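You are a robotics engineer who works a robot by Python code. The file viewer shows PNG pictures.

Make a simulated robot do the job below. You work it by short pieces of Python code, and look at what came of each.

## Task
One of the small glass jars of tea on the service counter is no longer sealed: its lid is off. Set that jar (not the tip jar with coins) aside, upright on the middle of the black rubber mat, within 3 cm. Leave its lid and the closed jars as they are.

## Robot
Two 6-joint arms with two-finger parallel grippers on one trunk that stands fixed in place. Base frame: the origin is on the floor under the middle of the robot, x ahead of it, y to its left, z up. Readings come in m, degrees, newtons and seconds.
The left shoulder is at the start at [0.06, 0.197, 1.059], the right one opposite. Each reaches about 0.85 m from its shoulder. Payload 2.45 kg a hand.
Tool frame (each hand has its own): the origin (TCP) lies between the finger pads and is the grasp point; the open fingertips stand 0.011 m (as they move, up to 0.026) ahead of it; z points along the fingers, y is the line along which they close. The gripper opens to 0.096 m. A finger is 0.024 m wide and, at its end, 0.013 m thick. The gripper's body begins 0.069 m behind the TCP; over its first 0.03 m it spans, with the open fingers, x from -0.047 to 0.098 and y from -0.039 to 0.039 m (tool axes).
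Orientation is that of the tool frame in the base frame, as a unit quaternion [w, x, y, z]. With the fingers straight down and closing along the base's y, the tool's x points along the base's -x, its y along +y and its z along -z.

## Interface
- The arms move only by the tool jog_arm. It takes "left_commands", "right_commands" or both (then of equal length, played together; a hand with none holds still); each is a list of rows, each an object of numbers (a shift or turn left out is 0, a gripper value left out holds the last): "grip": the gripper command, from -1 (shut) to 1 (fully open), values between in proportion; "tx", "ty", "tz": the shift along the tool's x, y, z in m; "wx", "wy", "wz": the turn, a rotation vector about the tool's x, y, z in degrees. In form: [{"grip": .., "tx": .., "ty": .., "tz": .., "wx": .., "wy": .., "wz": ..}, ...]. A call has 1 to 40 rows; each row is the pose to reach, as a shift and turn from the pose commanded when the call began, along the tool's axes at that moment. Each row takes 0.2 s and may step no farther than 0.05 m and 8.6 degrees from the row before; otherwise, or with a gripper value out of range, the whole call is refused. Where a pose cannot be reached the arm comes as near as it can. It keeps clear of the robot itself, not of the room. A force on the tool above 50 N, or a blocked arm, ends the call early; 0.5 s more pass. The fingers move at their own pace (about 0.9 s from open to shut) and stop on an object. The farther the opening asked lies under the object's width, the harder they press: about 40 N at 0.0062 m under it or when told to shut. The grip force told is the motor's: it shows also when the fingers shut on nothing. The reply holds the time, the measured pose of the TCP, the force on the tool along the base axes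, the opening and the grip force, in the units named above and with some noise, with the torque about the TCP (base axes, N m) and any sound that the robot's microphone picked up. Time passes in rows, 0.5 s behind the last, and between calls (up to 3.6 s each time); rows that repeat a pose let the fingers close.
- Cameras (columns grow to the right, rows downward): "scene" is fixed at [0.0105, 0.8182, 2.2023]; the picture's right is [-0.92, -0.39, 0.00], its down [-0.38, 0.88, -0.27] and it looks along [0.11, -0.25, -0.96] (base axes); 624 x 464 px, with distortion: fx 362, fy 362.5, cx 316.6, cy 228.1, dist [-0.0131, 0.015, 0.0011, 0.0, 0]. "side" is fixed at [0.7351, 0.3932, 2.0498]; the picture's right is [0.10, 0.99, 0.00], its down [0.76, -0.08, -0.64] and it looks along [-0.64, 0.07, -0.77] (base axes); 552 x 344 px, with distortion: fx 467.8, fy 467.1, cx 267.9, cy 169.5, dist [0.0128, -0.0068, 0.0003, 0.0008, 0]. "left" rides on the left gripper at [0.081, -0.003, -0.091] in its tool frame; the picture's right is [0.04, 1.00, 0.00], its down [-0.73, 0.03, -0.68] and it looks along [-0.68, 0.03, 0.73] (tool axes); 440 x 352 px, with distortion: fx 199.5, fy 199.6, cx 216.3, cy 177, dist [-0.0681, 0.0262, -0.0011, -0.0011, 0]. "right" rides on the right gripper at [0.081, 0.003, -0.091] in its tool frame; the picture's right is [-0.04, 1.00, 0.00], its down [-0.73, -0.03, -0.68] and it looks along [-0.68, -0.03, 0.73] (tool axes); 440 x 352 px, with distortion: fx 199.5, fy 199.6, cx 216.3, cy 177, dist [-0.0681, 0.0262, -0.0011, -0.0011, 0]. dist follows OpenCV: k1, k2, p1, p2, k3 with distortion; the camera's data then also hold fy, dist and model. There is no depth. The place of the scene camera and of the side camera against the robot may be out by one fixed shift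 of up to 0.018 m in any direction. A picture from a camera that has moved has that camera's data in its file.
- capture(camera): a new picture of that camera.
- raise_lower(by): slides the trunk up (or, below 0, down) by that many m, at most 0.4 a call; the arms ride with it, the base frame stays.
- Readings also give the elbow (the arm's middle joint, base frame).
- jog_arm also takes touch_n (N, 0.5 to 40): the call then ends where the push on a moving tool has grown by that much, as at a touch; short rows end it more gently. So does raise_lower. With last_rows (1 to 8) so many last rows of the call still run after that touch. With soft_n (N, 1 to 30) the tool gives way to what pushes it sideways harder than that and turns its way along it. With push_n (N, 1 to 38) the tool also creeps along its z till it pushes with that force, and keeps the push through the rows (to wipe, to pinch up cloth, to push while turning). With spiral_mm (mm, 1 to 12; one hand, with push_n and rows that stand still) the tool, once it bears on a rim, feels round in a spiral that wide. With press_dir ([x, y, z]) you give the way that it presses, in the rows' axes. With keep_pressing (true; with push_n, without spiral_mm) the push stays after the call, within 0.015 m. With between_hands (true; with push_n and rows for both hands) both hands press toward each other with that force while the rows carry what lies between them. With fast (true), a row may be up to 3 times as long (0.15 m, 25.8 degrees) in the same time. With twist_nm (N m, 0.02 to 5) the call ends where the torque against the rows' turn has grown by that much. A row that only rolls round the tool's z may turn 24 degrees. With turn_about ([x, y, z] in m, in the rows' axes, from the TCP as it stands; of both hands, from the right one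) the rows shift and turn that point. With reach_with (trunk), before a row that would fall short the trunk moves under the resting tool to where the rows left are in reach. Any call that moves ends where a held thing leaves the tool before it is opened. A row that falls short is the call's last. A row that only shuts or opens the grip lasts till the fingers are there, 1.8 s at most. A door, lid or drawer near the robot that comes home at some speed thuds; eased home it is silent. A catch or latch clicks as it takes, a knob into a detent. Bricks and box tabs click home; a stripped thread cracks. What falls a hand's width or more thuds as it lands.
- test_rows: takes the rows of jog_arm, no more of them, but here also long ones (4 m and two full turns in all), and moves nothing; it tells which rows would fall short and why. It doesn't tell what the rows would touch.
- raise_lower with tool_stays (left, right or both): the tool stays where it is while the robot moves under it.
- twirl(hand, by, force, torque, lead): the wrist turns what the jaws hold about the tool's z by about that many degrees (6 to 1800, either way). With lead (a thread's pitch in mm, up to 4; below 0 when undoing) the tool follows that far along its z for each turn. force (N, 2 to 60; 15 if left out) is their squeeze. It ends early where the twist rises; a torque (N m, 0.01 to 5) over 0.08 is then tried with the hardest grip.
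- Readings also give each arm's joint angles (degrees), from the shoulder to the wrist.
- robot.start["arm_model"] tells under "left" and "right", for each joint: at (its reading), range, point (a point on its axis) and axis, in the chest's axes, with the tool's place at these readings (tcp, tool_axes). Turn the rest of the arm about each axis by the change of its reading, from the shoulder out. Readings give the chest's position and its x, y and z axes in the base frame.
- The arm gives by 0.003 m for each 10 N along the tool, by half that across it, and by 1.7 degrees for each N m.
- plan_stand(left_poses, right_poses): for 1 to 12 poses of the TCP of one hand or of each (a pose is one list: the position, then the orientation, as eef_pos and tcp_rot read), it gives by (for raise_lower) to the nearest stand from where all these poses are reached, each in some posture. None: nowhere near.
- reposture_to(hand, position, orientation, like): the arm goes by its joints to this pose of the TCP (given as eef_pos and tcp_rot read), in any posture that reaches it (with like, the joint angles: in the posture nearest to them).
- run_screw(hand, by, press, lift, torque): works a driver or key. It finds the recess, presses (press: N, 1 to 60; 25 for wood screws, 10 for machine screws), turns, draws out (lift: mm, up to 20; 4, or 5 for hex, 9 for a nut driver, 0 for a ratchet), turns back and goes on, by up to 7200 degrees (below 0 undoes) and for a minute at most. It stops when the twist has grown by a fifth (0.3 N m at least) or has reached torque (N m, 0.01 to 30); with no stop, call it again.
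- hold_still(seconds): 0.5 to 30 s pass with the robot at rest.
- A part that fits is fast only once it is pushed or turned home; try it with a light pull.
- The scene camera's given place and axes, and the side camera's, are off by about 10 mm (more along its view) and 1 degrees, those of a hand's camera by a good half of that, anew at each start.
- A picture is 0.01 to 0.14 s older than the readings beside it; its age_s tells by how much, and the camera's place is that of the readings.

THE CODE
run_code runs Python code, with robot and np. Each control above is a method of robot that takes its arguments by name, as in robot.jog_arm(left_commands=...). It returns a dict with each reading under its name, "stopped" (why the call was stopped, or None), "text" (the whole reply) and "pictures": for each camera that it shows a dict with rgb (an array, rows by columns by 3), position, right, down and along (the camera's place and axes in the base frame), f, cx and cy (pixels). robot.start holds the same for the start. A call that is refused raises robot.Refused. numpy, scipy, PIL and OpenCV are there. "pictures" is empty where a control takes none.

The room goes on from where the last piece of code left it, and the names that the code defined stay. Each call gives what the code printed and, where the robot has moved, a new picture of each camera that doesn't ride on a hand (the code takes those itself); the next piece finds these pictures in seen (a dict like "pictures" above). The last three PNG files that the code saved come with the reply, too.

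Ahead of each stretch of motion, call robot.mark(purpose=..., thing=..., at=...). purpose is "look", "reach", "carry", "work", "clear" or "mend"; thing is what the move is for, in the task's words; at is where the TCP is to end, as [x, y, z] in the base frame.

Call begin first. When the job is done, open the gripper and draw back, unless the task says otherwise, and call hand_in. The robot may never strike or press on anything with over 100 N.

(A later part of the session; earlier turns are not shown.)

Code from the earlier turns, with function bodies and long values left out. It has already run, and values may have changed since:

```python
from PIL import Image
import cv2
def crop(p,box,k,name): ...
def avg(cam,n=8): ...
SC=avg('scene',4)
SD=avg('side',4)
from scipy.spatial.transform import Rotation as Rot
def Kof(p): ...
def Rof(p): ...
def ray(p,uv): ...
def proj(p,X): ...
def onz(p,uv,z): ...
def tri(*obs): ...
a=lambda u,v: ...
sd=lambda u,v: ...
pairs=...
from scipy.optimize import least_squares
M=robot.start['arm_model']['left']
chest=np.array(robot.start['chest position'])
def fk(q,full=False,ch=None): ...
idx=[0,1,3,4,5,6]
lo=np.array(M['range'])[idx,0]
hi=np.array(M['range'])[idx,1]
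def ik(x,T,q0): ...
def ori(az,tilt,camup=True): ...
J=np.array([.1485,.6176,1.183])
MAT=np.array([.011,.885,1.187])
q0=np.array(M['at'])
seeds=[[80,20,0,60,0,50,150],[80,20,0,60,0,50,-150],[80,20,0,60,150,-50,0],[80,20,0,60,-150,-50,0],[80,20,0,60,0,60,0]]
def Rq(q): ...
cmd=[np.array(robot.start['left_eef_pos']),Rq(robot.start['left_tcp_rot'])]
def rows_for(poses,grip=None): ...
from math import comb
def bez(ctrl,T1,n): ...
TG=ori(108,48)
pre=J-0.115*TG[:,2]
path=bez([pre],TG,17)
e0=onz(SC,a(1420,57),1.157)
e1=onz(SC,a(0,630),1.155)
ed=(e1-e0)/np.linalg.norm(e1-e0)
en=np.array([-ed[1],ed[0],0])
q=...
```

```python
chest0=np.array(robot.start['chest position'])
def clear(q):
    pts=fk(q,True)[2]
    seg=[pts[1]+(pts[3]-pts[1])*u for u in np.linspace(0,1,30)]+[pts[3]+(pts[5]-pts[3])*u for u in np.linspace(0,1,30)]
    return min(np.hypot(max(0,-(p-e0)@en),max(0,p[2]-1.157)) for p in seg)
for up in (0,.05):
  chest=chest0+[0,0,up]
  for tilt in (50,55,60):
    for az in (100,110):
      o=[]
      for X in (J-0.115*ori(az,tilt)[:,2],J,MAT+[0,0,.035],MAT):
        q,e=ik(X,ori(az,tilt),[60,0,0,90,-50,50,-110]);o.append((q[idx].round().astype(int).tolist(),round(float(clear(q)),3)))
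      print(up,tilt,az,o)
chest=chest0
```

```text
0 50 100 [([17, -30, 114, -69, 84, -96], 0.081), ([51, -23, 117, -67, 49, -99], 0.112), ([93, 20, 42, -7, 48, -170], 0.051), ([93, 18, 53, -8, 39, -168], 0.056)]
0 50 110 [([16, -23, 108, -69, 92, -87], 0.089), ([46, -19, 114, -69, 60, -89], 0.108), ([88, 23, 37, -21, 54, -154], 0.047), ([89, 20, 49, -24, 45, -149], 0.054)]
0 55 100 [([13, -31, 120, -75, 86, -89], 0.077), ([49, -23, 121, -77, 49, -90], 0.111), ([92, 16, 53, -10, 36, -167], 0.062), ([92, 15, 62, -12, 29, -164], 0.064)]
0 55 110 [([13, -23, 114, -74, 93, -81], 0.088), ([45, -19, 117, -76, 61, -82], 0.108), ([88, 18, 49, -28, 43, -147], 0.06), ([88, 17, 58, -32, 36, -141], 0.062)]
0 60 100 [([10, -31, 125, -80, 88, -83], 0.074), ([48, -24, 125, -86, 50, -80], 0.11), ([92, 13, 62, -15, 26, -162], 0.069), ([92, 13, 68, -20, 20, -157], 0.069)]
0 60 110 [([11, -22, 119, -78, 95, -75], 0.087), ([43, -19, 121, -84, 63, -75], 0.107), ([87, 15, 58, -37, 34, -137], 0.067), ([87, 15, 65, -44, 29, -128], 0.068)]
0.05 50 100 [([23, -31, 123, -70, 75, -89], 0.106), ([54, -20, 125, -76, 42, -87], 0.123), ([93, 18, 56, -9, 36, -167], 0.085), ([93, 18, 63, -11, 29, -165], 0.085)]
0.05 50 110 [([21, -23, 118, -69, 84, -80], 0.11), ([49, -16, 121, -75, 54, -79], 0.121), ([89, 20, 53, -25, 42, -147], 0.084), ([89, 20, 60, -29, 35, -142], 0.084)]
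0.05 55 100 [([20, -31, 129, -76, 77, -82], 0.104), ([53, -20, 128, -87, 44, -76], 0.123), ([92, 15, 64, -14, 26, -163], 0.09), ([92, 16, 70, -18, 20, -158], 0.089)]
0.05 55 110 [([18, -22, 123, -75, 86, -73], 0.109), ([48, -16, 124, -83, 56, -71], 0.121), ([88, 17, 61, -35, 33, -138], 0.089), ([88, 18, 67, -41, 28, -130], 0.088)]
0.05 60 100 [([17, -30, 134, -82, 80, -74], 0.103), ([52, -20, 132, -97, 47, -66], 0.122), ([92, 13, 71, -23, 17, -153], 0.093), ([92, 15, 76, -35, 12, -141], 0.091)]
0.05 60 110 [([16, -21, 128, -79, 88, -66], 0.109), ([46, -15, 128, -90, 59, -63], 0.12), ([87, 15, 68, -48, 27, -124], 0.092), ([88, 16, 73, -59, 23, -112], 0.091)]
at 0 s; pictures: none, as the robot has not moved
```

```python
chest=chest0+[0,0,.05]
TG=ori(110,55)
pre=J-0.095*TG[:,2]+[0,0,.02]
qp,e=ik(pre,TG,[30,-20,0,120,-75,80,-73]);print(pre,qp,e)
def jpath(qa,qb,n):
    out=[]
    for i in range(1,n+1):
        s=i/n;s=s*s*(3-2*s);out.append(fk(qa+(qb-qa)*s))
    return out
pp=jpath(q0,qp,18);prev=fk(q0)
for x,T in pp:
    print(x,round(np.linalg.norm(x-prev[0]),3),round(np.degrees(Rot.from_matrix(prev[1].T@T).magnitude()),1));prev=(x,T)
```

```text
[0.1751 0.5445 1.2575] [ 22.0501 -22.4147   0.     120.3734 -74.7929  82.9552 -76.705 ] 1.1293152624447106e-08
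[0.2772 0.3401 1.3496] 0.003 0.6
[0.2767 0.3467 1.3453] 0.008 1.7
[0.2755 0.3571 1.3388] 0.012 2.7
[0.2733 0.3707 1.3307] 0.016 3.7
[0.2696 0.3869 1.3216] 0.019 4.6
[0.2642 0.405  1.312 ] 0.021 5.4
[0.257  0.4242 1.3027] 0.023 6.2
[0.2483 0.4437 1.294 ] 0.023 6.9
[0.2384 0.4625 1.2864] 0.023 7.4
[0.2279 0.4801 1.2798] 0.022 7.7
[0.2173 0.4959 1.2743] 0.02 7.9
[0.2071 0.5094 1.2699] 0.018 7.7
[0.198  0.5207 1.2662] 0.015 7.3
[0.1901 0.5296 1.2633] 0.012 6.7
[0.1837 0.5362 1.2609] 0.01 5.7
[0.179  0.5408 1.2591] 0.007 4.4
[0.1761 0.5436 1.2579] 0.004 2.8
[0.1751 0.5445 1.2575] 0.001 1.0
at 0 s; pictures: none, as the robot has not moved
```

```python
def show(r):
    for k in ('stopped','t','left_eef_pos','left_tcp_rot','left_ft_force','left_wrist_torque','left_gripper_width','left_grasp_force','left_joint angles','left_elbow','chest position'): print(k,r.get(k))
    print([k for k in r if 'sound' in k], [l for l in r['text'].splitlines() if 'sound' in l or 'heard' in l])
def go(path,grip=None,**kw):
    r=robot.jog_arm(left_commands=rows_for(path,grip),**kw)
    if r['stopped'] is None: cmd[0],cmd[1]=path[-1]
    else: cmd[0],cmd[1]=np.array(r['left_eef_pos']),Rq(r['left_tcp_rot'])
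    show(r);return r
robot.mark(purpose='reach',thing='open jar of tea',at=pre.tolist())
r=robot.raise_lower(by=0.05);show(r)
cmd=[np.array(r['left_eef_pos']),Rq(r['left_tcp_rot'])]
off=cmd[0]-fk(q0)[0]
path=[(x+off*(1-(i+1)/len(pp)),T) for i,(x,T) in enumerate(pp)]
t=robot.test_rows(left_commands=rows_for(path))['text'];print(t)
if r['stopped'] is None and 'would fall short' not in t:
    r=go(path,1.0)
    H1=robot.capture(camera='left')['pictures']['left'];R1=r
    crop(H1,(0,0,440,352),3,'h1.png')
```

```text
stopped None
t 1.2
left_eef_pos [0.279, 0.3387, 1.3499]
left_tcp_rot [0.0, 0.0, 1.0, 0.001]
left_ft_force [-1.1, 0.3, -0.3]
left_wrist_torque [0.0, -0.02, -0.02]
left_gripper_width 0.0959
left_grasp_force 0.0
left_joint angles [-6.9, -10.7, 0.0, 76.9, -22.1, 114.6, -2.3]
left_elbow [0.0343, 0.3145, 1.4209]
chest position [-0.0004, 0.0001, 1.1072]
[] []
every row is in reach
stopped None
t 6.1
left_eef_pos [0.1746, 0.5438, 1.2563]
left_tcp_rot [-0.375, 0.51, 0.727, 0.266]
left_ft_force [-0.1, -0.2, 0.3]
left_wrist_torque [0.02, 0.0, -0.06]
left_gripper_width 0.0959
left_grasp_force 0.0
left_joint angles [21.8, -23.0, 0.0, 120.4, -74.6, 83.1, -77.1]
left_elbow [-0.0305, 0.2729, 1.4264]
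chest position [-0.0006, 0.0001, 1.1072]
[] []
at 6 s; pictures: scene, side, h1.png
```

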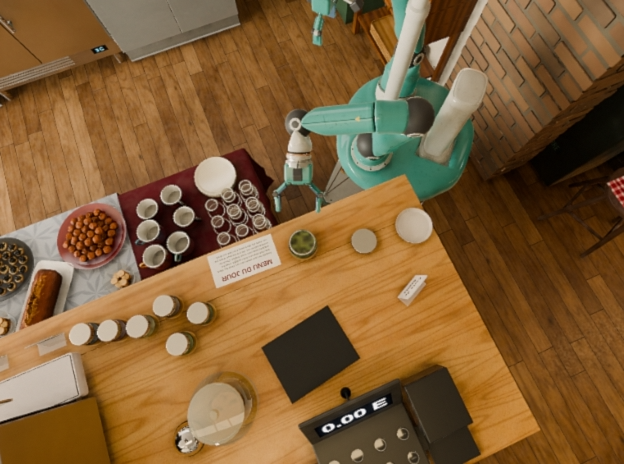

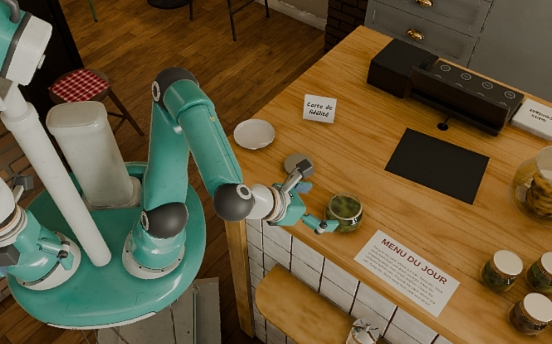

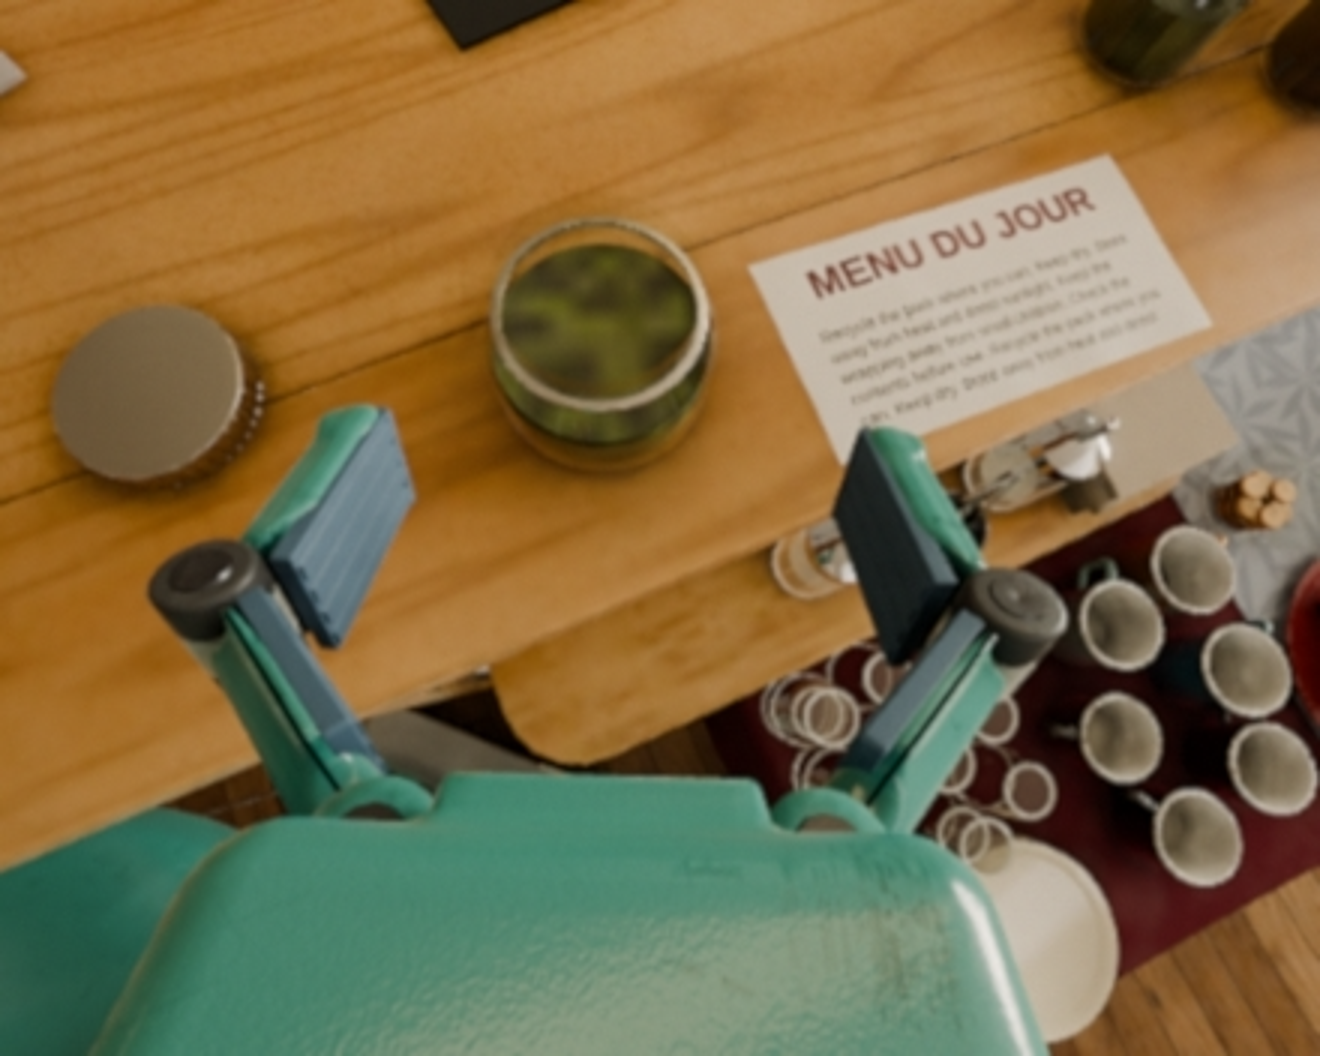

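```python
H1=avg('left',4);SC1=avg('scene',4);SD1=avg('side',4)
h=lambda u,v:(u/3-.5,v/3-.5)
hp={'mat1':h(462,49),'menu2':h(748,266),'menu3':h(1107,153),'menu4':h(1214,323),'lid':h(148,394),'rim':h(602,314)}
for k,u in hp.items(): print(k,'sc',tri((SC,pairs[k][0]),(H1,u)),'sd',tri((SD,pairs[k][1]),(H1,u)))
print({k:v for k,v in H1.items() if k!='rgb'})
crop(H1,(145,55,255,165),10,'a.png')
crop(SC1,(260,140,340,220),12,'b.png')
crop(SD1,(255,145,355,245),10,'c.png')
```

```text
mat1 sc (array([0.0111, 0.7394, 1.1616]), [0.000569083149017231, 0.0005690831490170612]) sd (array([-0.0093,  0.7706,  1.1279]), [0.005318654947422189, 0.005318654947422005])
menu2 sc (array([0.1742, 0.6831, 1.1623]), [0.006489785371927143, 0.006489785371927156]) sd (array([0.1668, 0.7118, 1.1193]), [0.0021681655155827216, 0.002168165515582545])
menu3 sc (array([0.3172, 0.8232, 1.1502]), [0.007198838175691694, 0.007198838175691657]) sd (array([0.321 , 0.8466, 1.1302]), [0.0016647111318363642, 0.0016647111318365442])
menu4 sc (array([0.3868, 0.7527, 1.1474]), [0.008374634484630258, 0.008374634484630461]) sd (array([0.3918, 0.7705, 1.1306]), [1.0891562901193493e-05, 1.0891562901172371e-05])
lid sc (array([-0.0138,  0.5351,  1.1795]), [0.004242854012958009, 0.004242854012958049]) sd (array([0.076 , 0.5283, 1.2686]), [0.0003839629507500476, 0.00038396295075000586])
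rim sc (array([0.1393, 0.6108, 1.2129]), [0.004769463879018945, 0.004769463879018847]) sd (array([0.1215, 0.637 , 1.1599]), [0.0015380135459392976, 0.0015380135459392942])
{'position': array([0.18  , 0.5164, 1.3756]), 'right': array([0.9314, 0.362 , 0.0381]), 'down': array([ 0.3618, -0.9089, -0.2076]), 'along': array([-0.0404,  0.2071, -0.9774]), 'f': 199.5, 'cx': 216.3, 'cy': 177.0, 'fy': 199.6, 'dist': array([-0.0681,  0.0262, -0.0011, -0.0011,  0.    ]), 'model': 'radial', 'age_s': 0.097}
at 6 s; pictures: a.png, b.png, c.png
```

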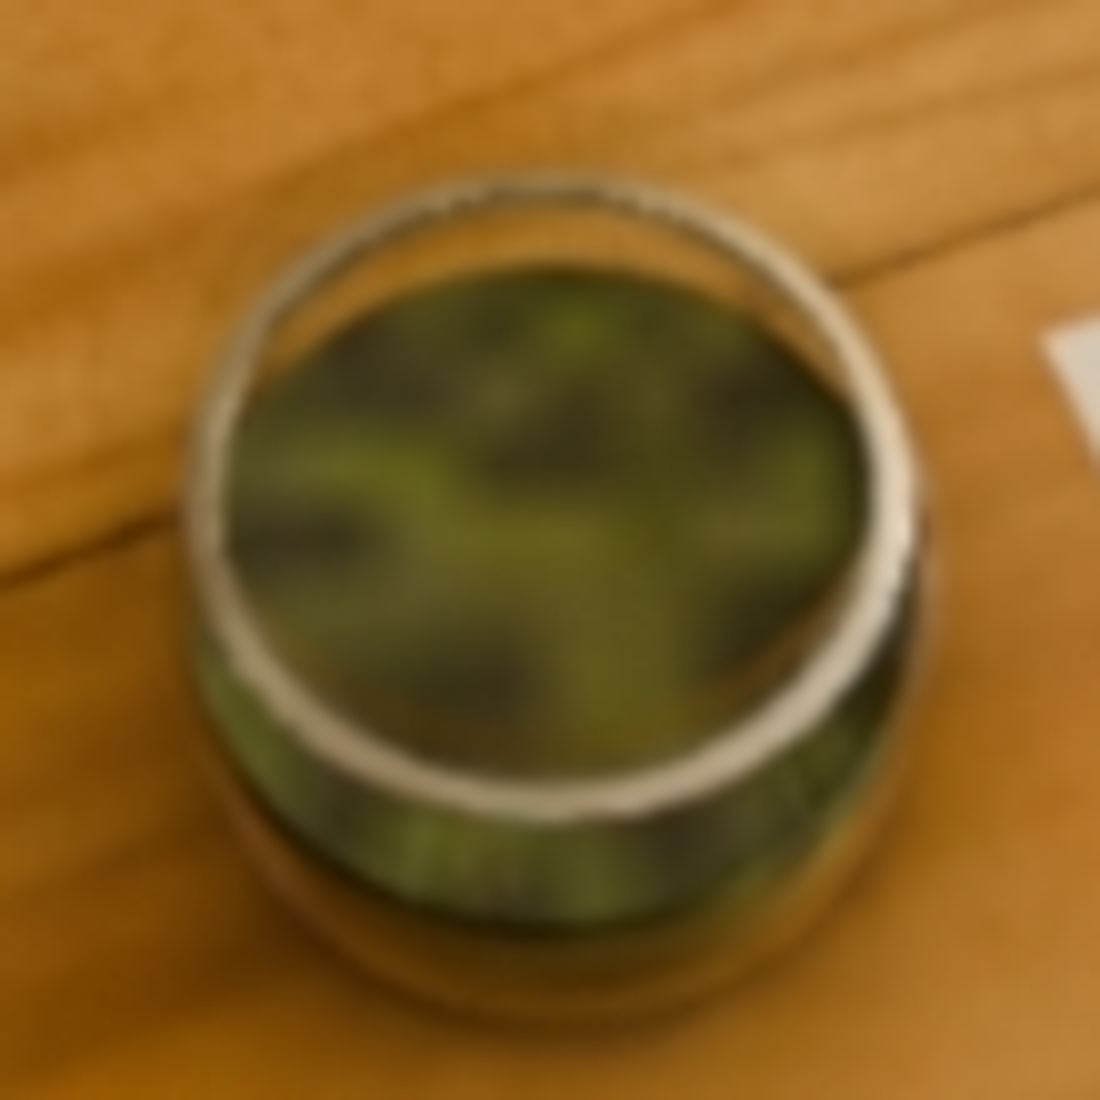

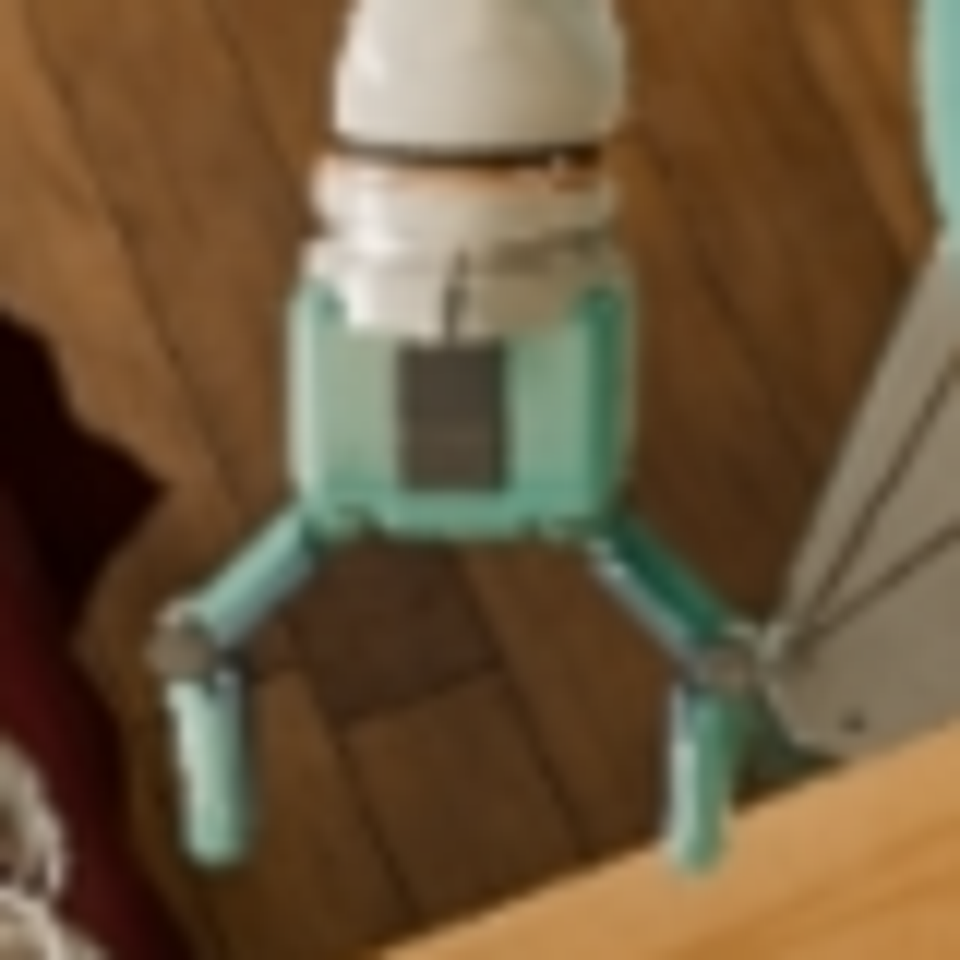

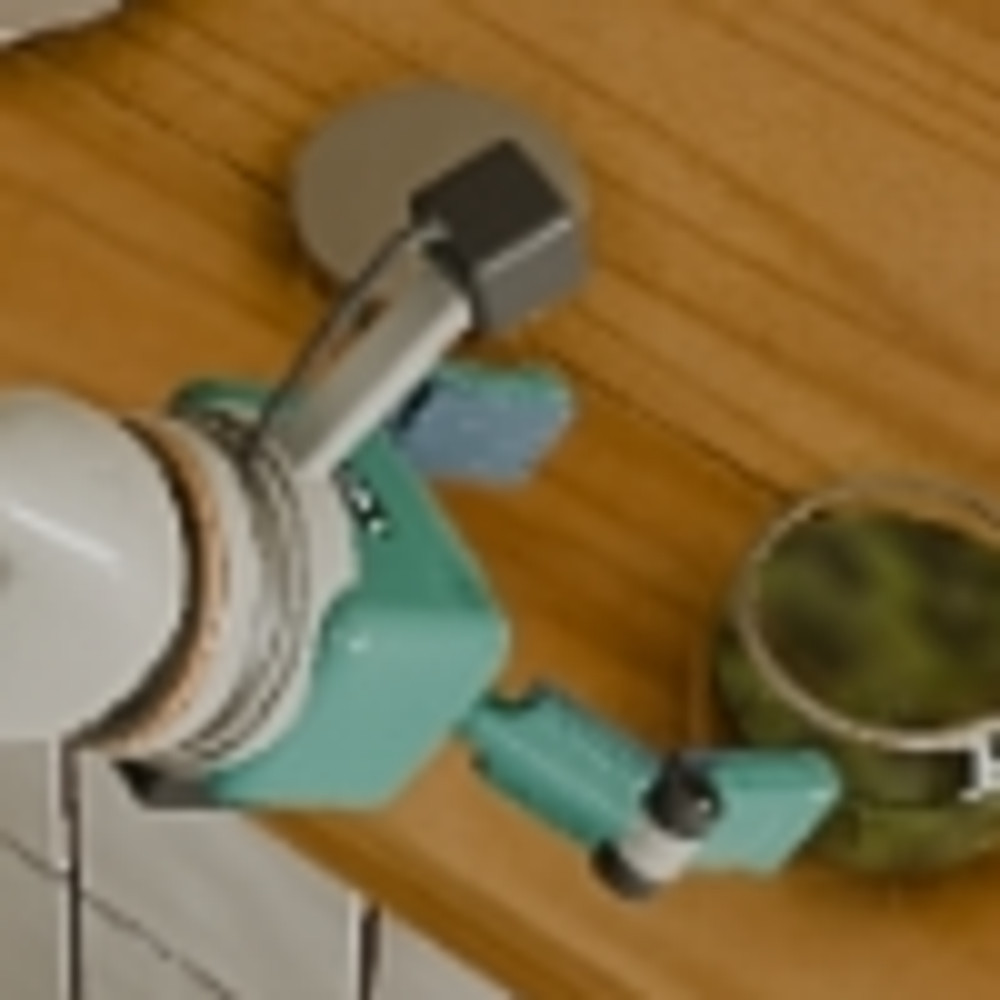

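```python
b=lambda u,v:(260+u/12-.5,140+v/12-.5); c=lambda u,v:(255+u/10-.5,145+v/10-.5); aa=lambda u,v:(145+u/10-.5,55+v/10-.5)
b16=lambda u,v:(272+u/16-.5,215+v/16-.5); c16=lambda u,v:(314+u/16-.5,183+v/16-.5)
def toolpose(r): return np.array(r['left_eef_pos']),Rq(r['left_tcp_rot'])
TP1=toolpose(R1)
def adj(p,v):
    q=dict(p);R=Rof(p);q['position']=np.array(p['position'])+R@v[:3];R2=R@Rot.from_rotvec(v[3:]).as_matrix()
    q['right'],q['down'],q['along']=R2.T;return q
flat=['mat1','mat2','mat3','mat4','menu1','menu2','menu3','menu4','foot']
rimH=[aa(*u) for u in [(550,175),(186,500),(917,500),(555,822),(290,272),(815,275),(280,722),(820,722)]]
rimSC=[b16(*u) for u in [(272,440),(703,440),(487,235),(487,648),(338,292),(638,292),(338,587),(637,587)]]
rimSD=[c16(*u) for u in [(232,360),(775,385),(495,148),(520,592),(310,215),(700,230),(320,520),(700,535)]]
hands=[(H1,hp,rimH)]
names={'sc':6,'sd':6,'h':6,'zc':1,'mt':1,'pad':3,'disc':3,'rim':4,'lid':3,**{k:2 for k in flat}}
init={'sc':[0]*6,'sd':[0]*6,'h':[0]*6,'zc':[1.15],'mt':[.003],'pad':[.011,.011,-.0265],'disc':[.015,.06,-.035],'rim':[.14,.617,1.2,.037],'lid':[-.011,.537,1.17],**{k:tri((SC,pairs[k][0]),(SD,pairs[k][1]))[0][:2] for k in flat}}
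def unpack(v):
    d={};i=0
    for k,n in names.items(): d[k]=v[i:i+n];i+=n
    return d
def res(v,verbose=False):
    d=unpack(v);sc=adj(SC,d['sc']);s_=adj(SD,d['sd']);hs=[(adj(p,d['h']),o,rm) for p,o,rm in hands];out=[]
    def add(n,x):
        out.append(np.ravel(x))
        if verbose: print(n,np.ravel(x).round(1))
    add('psc',d['sc']/np.r_[[.012]*3,[.014]*3]);add('psd',d['sd']/np.r_[[.012]*3,[.014]*3]);add('ph',d['h']/np.r_[[.004]*3,[.008]*3])
    add('mt',(d['mt']-.003)/.0015);add('pad',(d['pad']-[.0115,.011,-.0265])/[.001,.001,.005])
    for k in flat+['lid']:
        X=d[k] if k=='lid' else np.r_[d[k],d['zc']+(d['mt'] if 'mat' in k else 0)]
        e=[(proj(sc,X)[0]-pairs[k][0])/.4,(proj(s_,X)[0]-pairs[k][1])/.5]
        for p,o,_ in hs:
            if k in o: e.append((proj(p,X)[0]-o[k])/(1.5 if k=='lid' else .7))
        add(k,e)
    W=lambda p:TP1[0]+TP1[1]@np.array(p);w,zt,zr=d['pad'];dx,dy,dz=d['disc'];hh=hs[0][0]
    for p,u in [((w,-.048,zt),(386,408)),((-w,-.048,zt),(416,497)),((w,.048,zt),(863,428)),((-w,.048,zt),(833,512)),((w,-.048,zr),(289,565)),((-w,-.048,zr),(336,648)),((w,.048,zr),(939,590)),((-w,.048,zr),(893,665)),((dx,-dy,dz),(203,572)),((dx,dy,dz),(1018,600))]:
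        add('fh',(proj(hh,W(p))[0]-h(*u))/1.2)
    for p,u in [((dx,dy,dz),(183,652)),((dx,-dy,dz),(730,668)),((w,.053,zt),(218,866)),((w,-.053,zt),(692,872))]: add('fsc',(proj(sc,W(p))[0]-b(*u))/.6)
    for p,u in [((dx,dy,dz),(683,795)),((w,-.048,zt),(575,408)),((-w,-.048,zt),(520,482)),((w,.052,zt),(838,775))]: add('fsd',(proj(s_,W(p))[0]-c(*u))/.8)
    for p,us,sg in [(sc,rimSC,.0015),(s_,rimSD,.0015)]+[(p,rm,.0008) for p,o,rm in hs if rm]:
        add('rim',[(np.linalg.norm(onz(p,u,d['rim'][2])[:2]-d['rim'][:2])-d['rim'][3])/sg for u in us])
    return np.concatenate(out)
sol=least_squares(res,np.concatenate([init[k] for k in names]),x_scale=.01);D=unpack(sol.x);res(sol.x,True)
sg=unpack(np.sqrt(np.diag(np.linalg.inv(sol.jac.T@sol.jac))))
for k in D: print(k,D[k],sg[k])
print('mat',np.mean([D['mat%d'%i] for i in (1,2,3,4)],0))
```

```text
psc [ 0.8  0.1  1.1 -0.9 -0.1  1.4]
psd [-0.2 -1.   1.6 -0.5 -0.4  0.5]
ph [ 1.4  1.3  1.  -0.1 -0.4 -0.5]
mt [-0.2]
pad [-0.6  0.2 -1.2]
mat1 [-0.9  0.2 -0.2 -0.4 -0.5  0.2]
mat2 [0.2 0.  0.1 0.3]
mat3 [0.1 0.1 0.  0.2]
mat4 [-0.2 -0.3  0.2 -0.5]
menu1 [-0.7 -0.2 -0.1 -0.7]
menu2 [-0.1  0.5  0.1 -0.3  0.   0.6]
menu3 [ 0.2 -0.   0.2 -0.1  0.2  0.2]
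menu4 [ 0.3  0.5 -0.2  0.2  0.2  0.2]
foot [ 0.2 -0.   0.2  0.3]
lid [ 0.  -0.  -0.1  0.1  0.1 -0.3]
fh [0.6 0. ]
fh [-1.1 -1.1]
fh [ 0.1 -0.2]
fh [ 1.  -0.9]
fh [ 0.8 -0.3]
fh [0.6 1.2]
fh [-0.7 -1. ]
fh [-0.7  1.3]
fh [0.  0.3]
fh [0.3 0.2]
fsc [1.1 0. ]
fsc [0.1 0.8]
fsc [ 0.6 -1.8]
fsc [ 0.1 -0. ]
fsd [ 1.1 -0.2]
fsd [0.5 0.4]
fsd [0.2 0.1]
fsd [-1.6 -0.8]
rim [ 0.4  0.7 -0.1  0.2  0.3  0.3 -0.1  0.4]
rim [ 0.2 -0.1  0.7 -0.3 -0.7  0.6  0.  -0.6]
rim [-0.3 -0.5  0.1 -0.4 -0.4 -0.   0.1  0.3]
sc [ 0.009   0.0014  0.0138 -0.0132 -0.002   0.0189] [0.0066 0.0078 0.0071 0.0078 0.0066 0.0038]
sd [-0.0028 -0.0118  0.019  -0.0068 -0.005   0.0068] [0.0048 0.0044 0.0071 0.0042 0.0047 0.0041]
h [ 0.0058  0.0053  0.0039 -0.0009 -0.0028 -0.0038] [0.0005 0.0009 0.0009 0.0047 0.0038 0.003 ]
zc [1.1403] [0.0023]
mt [0.0027] [0.001]
pad [ 0.0109  0.0112 -0.0323] [0.0003 0.001  0.0011]
disc [ 0.0112  0.0597 -0.0351] [0.001  0.0009 0.0013]
rim [0.1352 0.618  1.1891 0.0373] [0.0008 0.0012 0.0018 0.0004]
lid [-0.0266  0.5386  1.1525] [0.0022 0.0014 0.0026]
mat1 [0.0052 0.7499] [0.0019 0.0022]
mat2 [-0.13    0.8474] [0.003  0.0031]
mat3 [-0.0045  1.0225] [0.0025 0.0042]
mat4 [0.1307 0.925 ] [0.0018 0.0034]
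menu1 [0.2405 0.6199] [0.0012 0.0015]
menu2 [0.1733 0.6911] [0.001  0.0017]
menu3 [0.3175 0.826 ] [0.0016 0.0027]
menu4 [0.3848 0.7533] [0.0019 0.0022]
foot [-0.1248  0.9431] [0.0031 0.0038]
mat [0.0003 0.8862]
at 6 s; pictures: none, as the robot has not moved
```

```python
from PIL import ImageDraw
def circ(cxy,z,r,n=48):
    t=np.linspace(0,2*np.pi,n,endpoint=False);return np.stack([cxy[0]+r*np.cos(t),cxy[1]+r*np.sin(t),np.full(n,z)],1)
def over(p,box,k,sets,name):
    im=Image.fromarray(p['rgb']).crop(box);im=im.resize((im.width*k,im.height*k),Image.BICUBIC);dr=ImageDraw.Draw(im)
    for X,col in sets:
        for u,v in proj(p,X):
            x=(u+.5-box[0])*k;y=(v+.5-box[1])*k;dr.ellipse([x-2,y-2,x+2,y+2],fill=col)
    im.save(name)
C=D['rim'][:2];zc=D['zc'][0]
sets=[(circ(C,D['rim'][2],.0373),'red'),(circ(C,zc+.030,.043),'cyan'),(circ(C,zc+.004,.043),'blue')]
over(adj(H1,D['h']),(145,55,255,165),10,sets,'a.png')
over(adj(SC,D['sc']),(272,215,332,275),16,sets,'b.png')
over(adj(SD,D['sd']),(314,183,374,243),16,sets,'c.png')
```

```text
at 6 s; pictures: a.png, b.png, c.png
```

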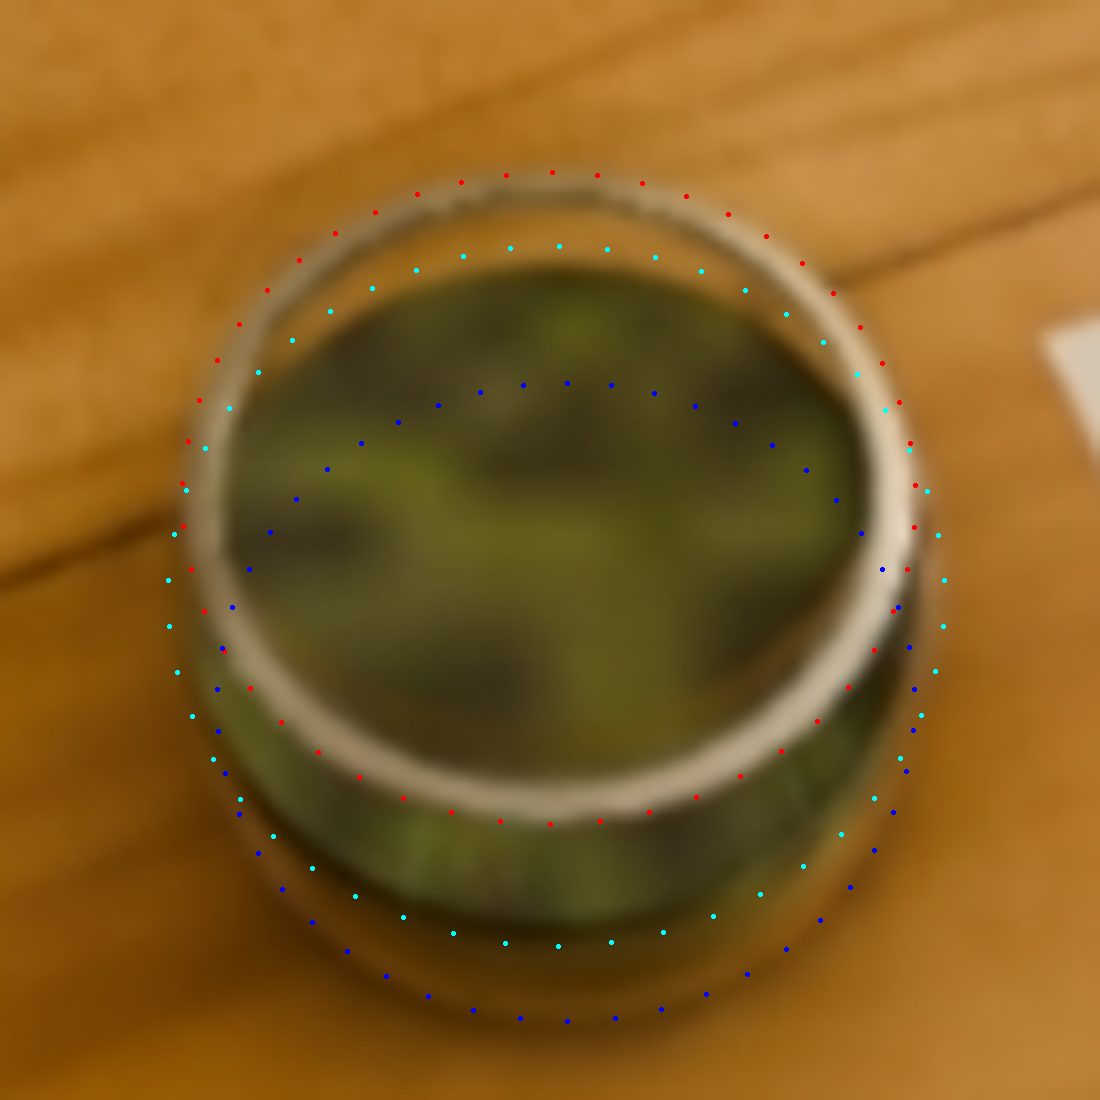

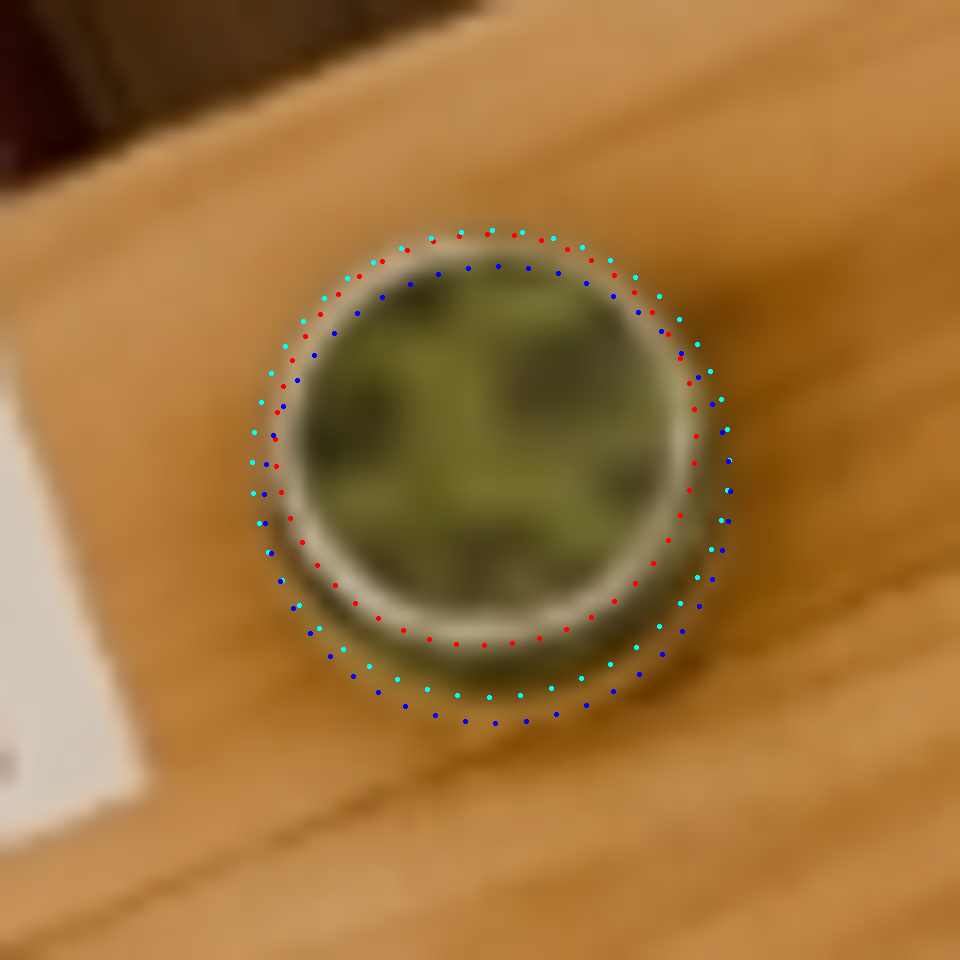

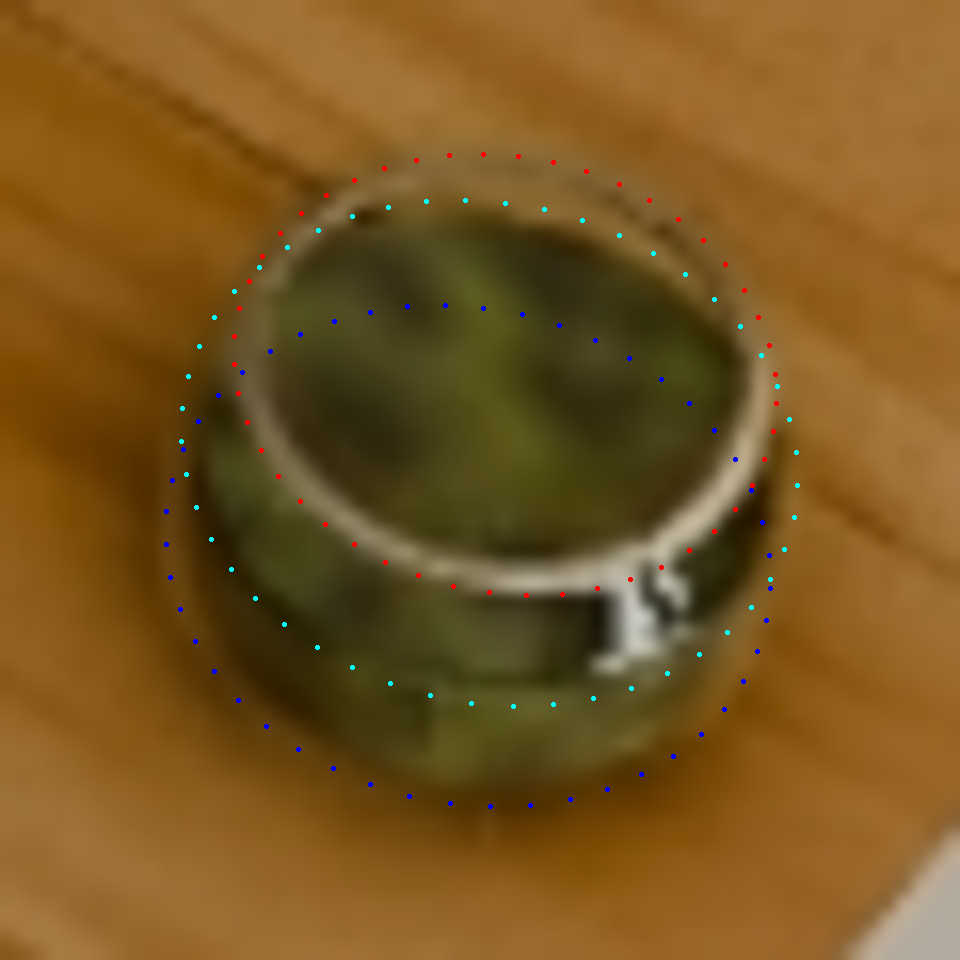

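```python
G=np.r_[C,zc+.0255]
cmd[0]=TP1[0].copy()
print('ori err',np.degrees(Rot.from_matrix(TG.T@TP1[1]).as_rotvec()))
path=bez([G-0.075*TG[:,2]+[0,0,.012],G-0.04*TG[:,2]+[0,0,.004],G],TG,11)
for x,T in path: print(TG.T@(x-G))
t=robot.test_rows(left_commands=rows_for(path))['text'];print(t)
if 'would fall short' not in t:
    robot.mark(purpose='reach',thing='open jar of tea',at=G.tolist())
    r=go(path,1.0);R2=r
    H2=avg('left',3)
    over(adj(H2,D['h']),(0,0,440,352),3,sets[:1],'h2.png')
```

```text
ori err [-0.3261 -0.2577 -0.0693]
[ 0.0253  0.0108 -0.1175]
[ 0.0224  0.0089 -0.1104]
[ 0.0185  0.0064 -0.0995]
[ 0.0141  0.004  -0.0856]
[ 0.01    0.0021 -0.0699]
[ 0.0066  0.0009 -0.0534]
[ 0.004   0.0003 -0.0372]
[ 0.0021  0.0001 -0.0226]
[ 0.0009  0.     -0.0108]
[ 0.0002  0.     -0.0029]
[0. 0. 0.]
every row is in reach
stopped None
t 8.6
left_eef_pos [0.1365, 0.6188, 1.1674]
left_tcp_rot [-0.375, 0.51, 0.727, 0.266]
left_ft_force [-0.2, -0.3, 0.8]
left_wrist_torque [0.02, 0.05, 0.0]
left_gripper_width 0.0959
left_grasp_force 0.1
left_joint angles [51.5, -16.2, 0.0, 127.4, -85.6, 52.3, -68.3]
left_elbow [0.0206, 0.2676, 1.4359]
chest position [-0.0005, 0.0001, 1.1072]
[] []
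at 9 s; pictures: scene, side, h2.png
```

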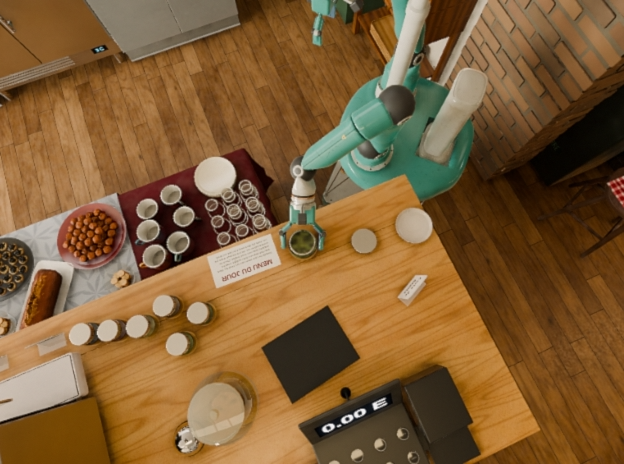

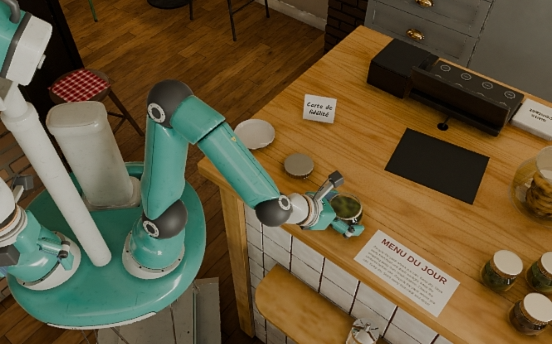

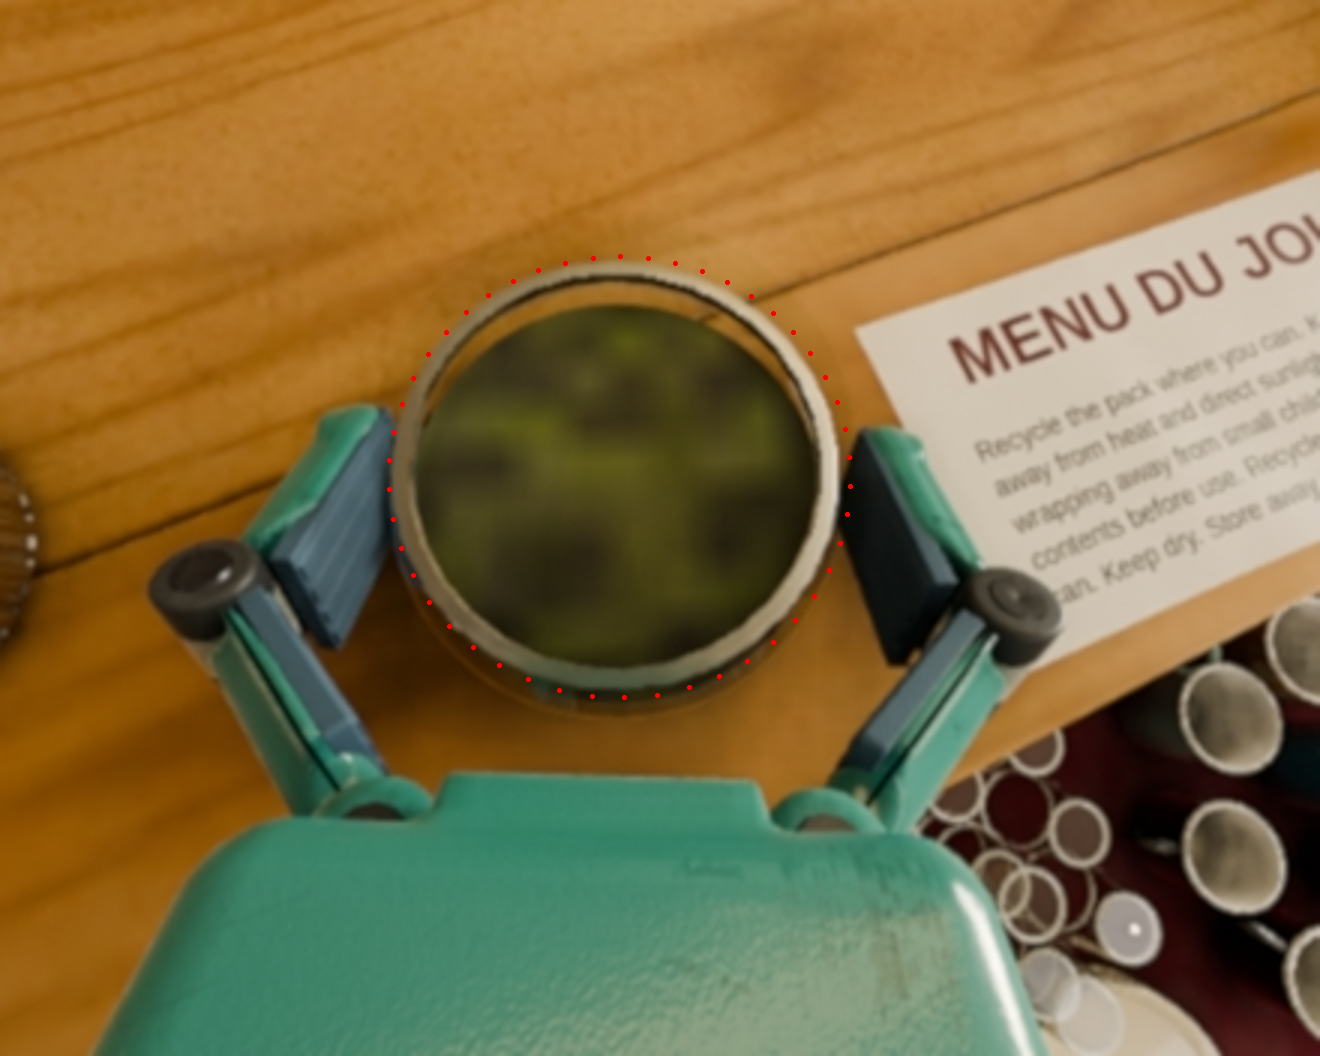

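```python
rim2=[h(*u) for u in [(617,259),(391,478),(841,478),(620,690),(458,322),(775,322),(462,630),(777,628)]]
hands.append((H2,{'menu2':h(854,327)},rim2))
sol=least_squares(res,sol.x,x_scale=.01);D=unpack(sol.x)
MATC=np.mean([D['mat%d'%i] for i in (1,2,3,4)],0);print(sol.cost,D['zc'],D['rim'],MATC)
robot.mark(purpose='reach',thing='open jar of tea',at=G.tolist())
r=go([(cmd[0],cmd[1])],0.6);R3=r
H3=avg('left',2);crop(H3,(0,0,440,352),3,'h3.png')
```

```text
24.99140419391883 [1.1374] [0.1343 0.6189 1.1868 0.0376] [-0.0019  0.8891]
stopped None
t 9.7
left_eef_pos [0.1364, 0.6184, 1.1662]
left_tcp_rot [-0.375, 0.51, 0.727, 0.267]
left_ft_force [0.3, -0.2, 0.2]
left_wrist_torque [0.02, -0.03, 0.03]
left_gripper_width 0.0869
left_grasp_force 37.6
left_joint angles [51.5, -16.4, 0.0, 127.5, -85.6, 52.2, -68.3]
left_elbow [0.0215, 0.2659, 1.435]
chest position [-0.0006, 0.0001, 1.1072]
[] []
at 10 s; pictures: scene, side, h3.png
```

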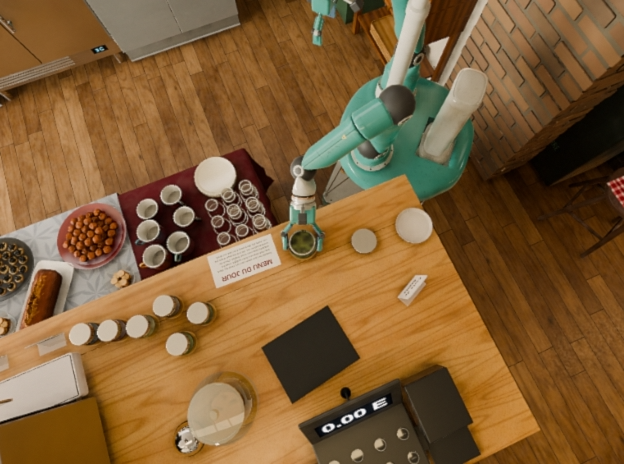

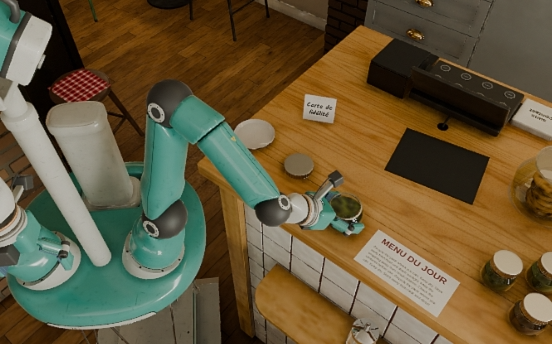

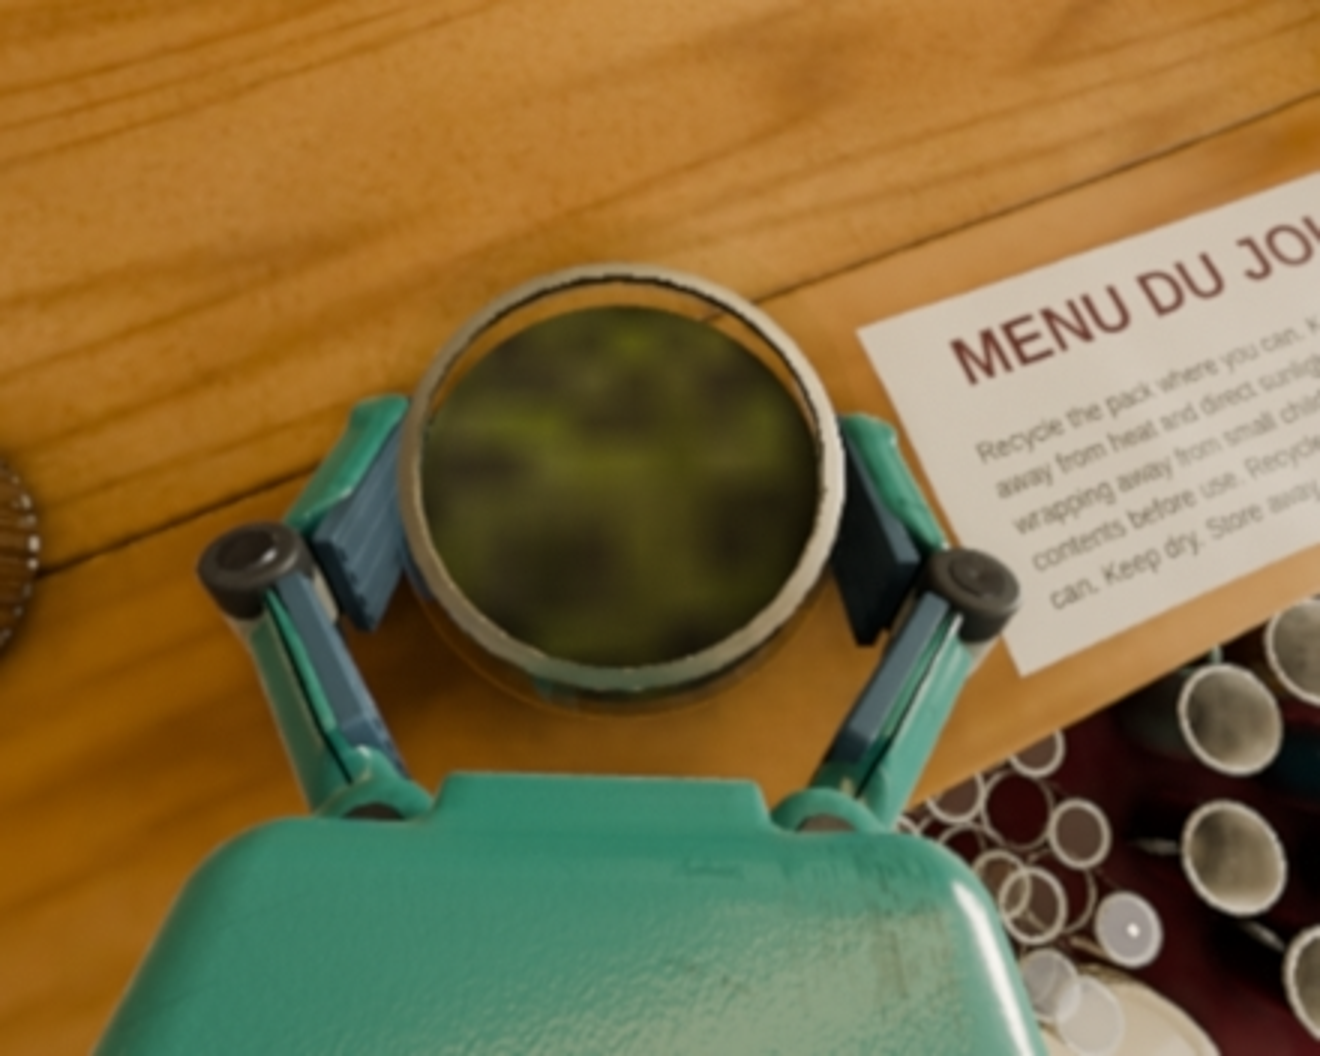

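```python
PL=np.r_[MATC,G[2]+.003]
above=PL+[0,0,.012]
path=bez([G+[0,0,.075],G+[0,0,.06]+(PL-G)*.15,PL+[0,0,.05]-(PL-G)*.15,PL+[0,0,.055],above],TG,20)
q=np.array(r['left_joint angles'])
for x,T in path:
    q,e=ik(x,T,q);print(x,q.round(),round(clear(q),3))
t=robot.test_rows(left_commands=rows_for(path))['text'];print(t)
if 'would fall short' not in t:
    robot.mark(purpose='carry',thing='open jar of tea',at=PL.tolist())
    r=go(path);R4=r
    H4=avg('left',2)
    over(adj(H4,D['h']),(0,0,440,352),3,[(np.array([np.r_[D['mat%d'%i],D['zc']+.003] for i in (1,2,3,4)]),'red')],'h4.png')
```

```text
[0.1352 0.6181 1.1683] [ 51. -16.   0. 127. -86.  53. -68.] 0.121
[0.1351 0.6184 1.1756] [ 51. -17.   0. 126. -85.  53. -70.] 0.121
[0.1342 0.6201 1.187 ] [ 51. -17.   0. 125. -83.  54. -73.] 0.121
[0.1311 0.6262 1.2006] [ 51. -18.   0. 122. -81.  53. -77.] 0.122
[0.1245 0.6393 1.2116] [ 54. -18.   0. 119. -79.  51. -81.] 0.122
[0.1154 0.6573 1.2178] [ 58. -17.   0. 116. -77.  48. -85.] 0.123
[0.105  0.6778 1.2211] [ 63. -15.   0. 112. -75.  44. -89.] 0.123
[0.0938 0.6999 1.2225] [ 67. -12.   0. 109. -73.  40. -92.] 0.123
[0.0821 0.723  1.2229] [ 71. -10.   0. 104. -70.  37. -97.] 0.122
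[0.0702 0.7466 1.2225] [  75.   -7.    0.  100.  -66.   34. -101.] 0.12
[0.0583 0.7702 1.2216] [  78.   -3.    0.   95.  -62.   32. -107.] 0.118
[0.0466 0.7932 1.2202] [  81.    0.    0.   90.  -57.   30. -112.] 0.114
[0.0354 0.8153 1.2183] [  83.    4.    0.   85.  -52.   29. -118.] 0.11
[0.025  0.836  1.2158] [  85.    8.    0.   79.  -47.   29. -124.] 0.105
[0.0156 0.8546 1.2124] [  87.   11.    0.   74.  -43.   29. -128.] 0.099
[0.0076 0.8704 1.2075] [  88.   14.    0.   69.  -39.   29. -132.] 0.094
[0.0016 0.8823 1.2001] [  89.   17.    0.   66.  -37.   29. -135.] 0.089
[-0.0013  0.8879  1.1905] [  90.   18.    0.   65.  -37.   28. -134.] 0.086
[-0.0018  0.889   1.1833] [  90.   19.    0.   66.  -38.   27. -133.] 0.085
[-0.0019  0.8891  1.1808] [  90.   19.    0.   66.  -39.   27. -132.] 0.085
every row is in reach
stopped None
t 14.0
left_eef_pos [-0.0002, 0.8898, 1.1814]
left_tcp_rot [-0.378, 0.508, 0.727, 0.267]
left_ft_force [-0.4, 0.2, -0.9]
left_wrist_torque [0.02, 0.02, 0.0]
left_gripper_width 0.0869
left_grasp_force 37.1
left_joint angles [90.0, 18.4, 0.0, 66.6, -38.2, 26.6, -133.0]
left_elbow [0.0593, 0.4311, 1.3498]
chest position [-0.0006, 0.0003, 1.1072]
[] []
at 14 s; pictures: scene, side, h4.png
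```

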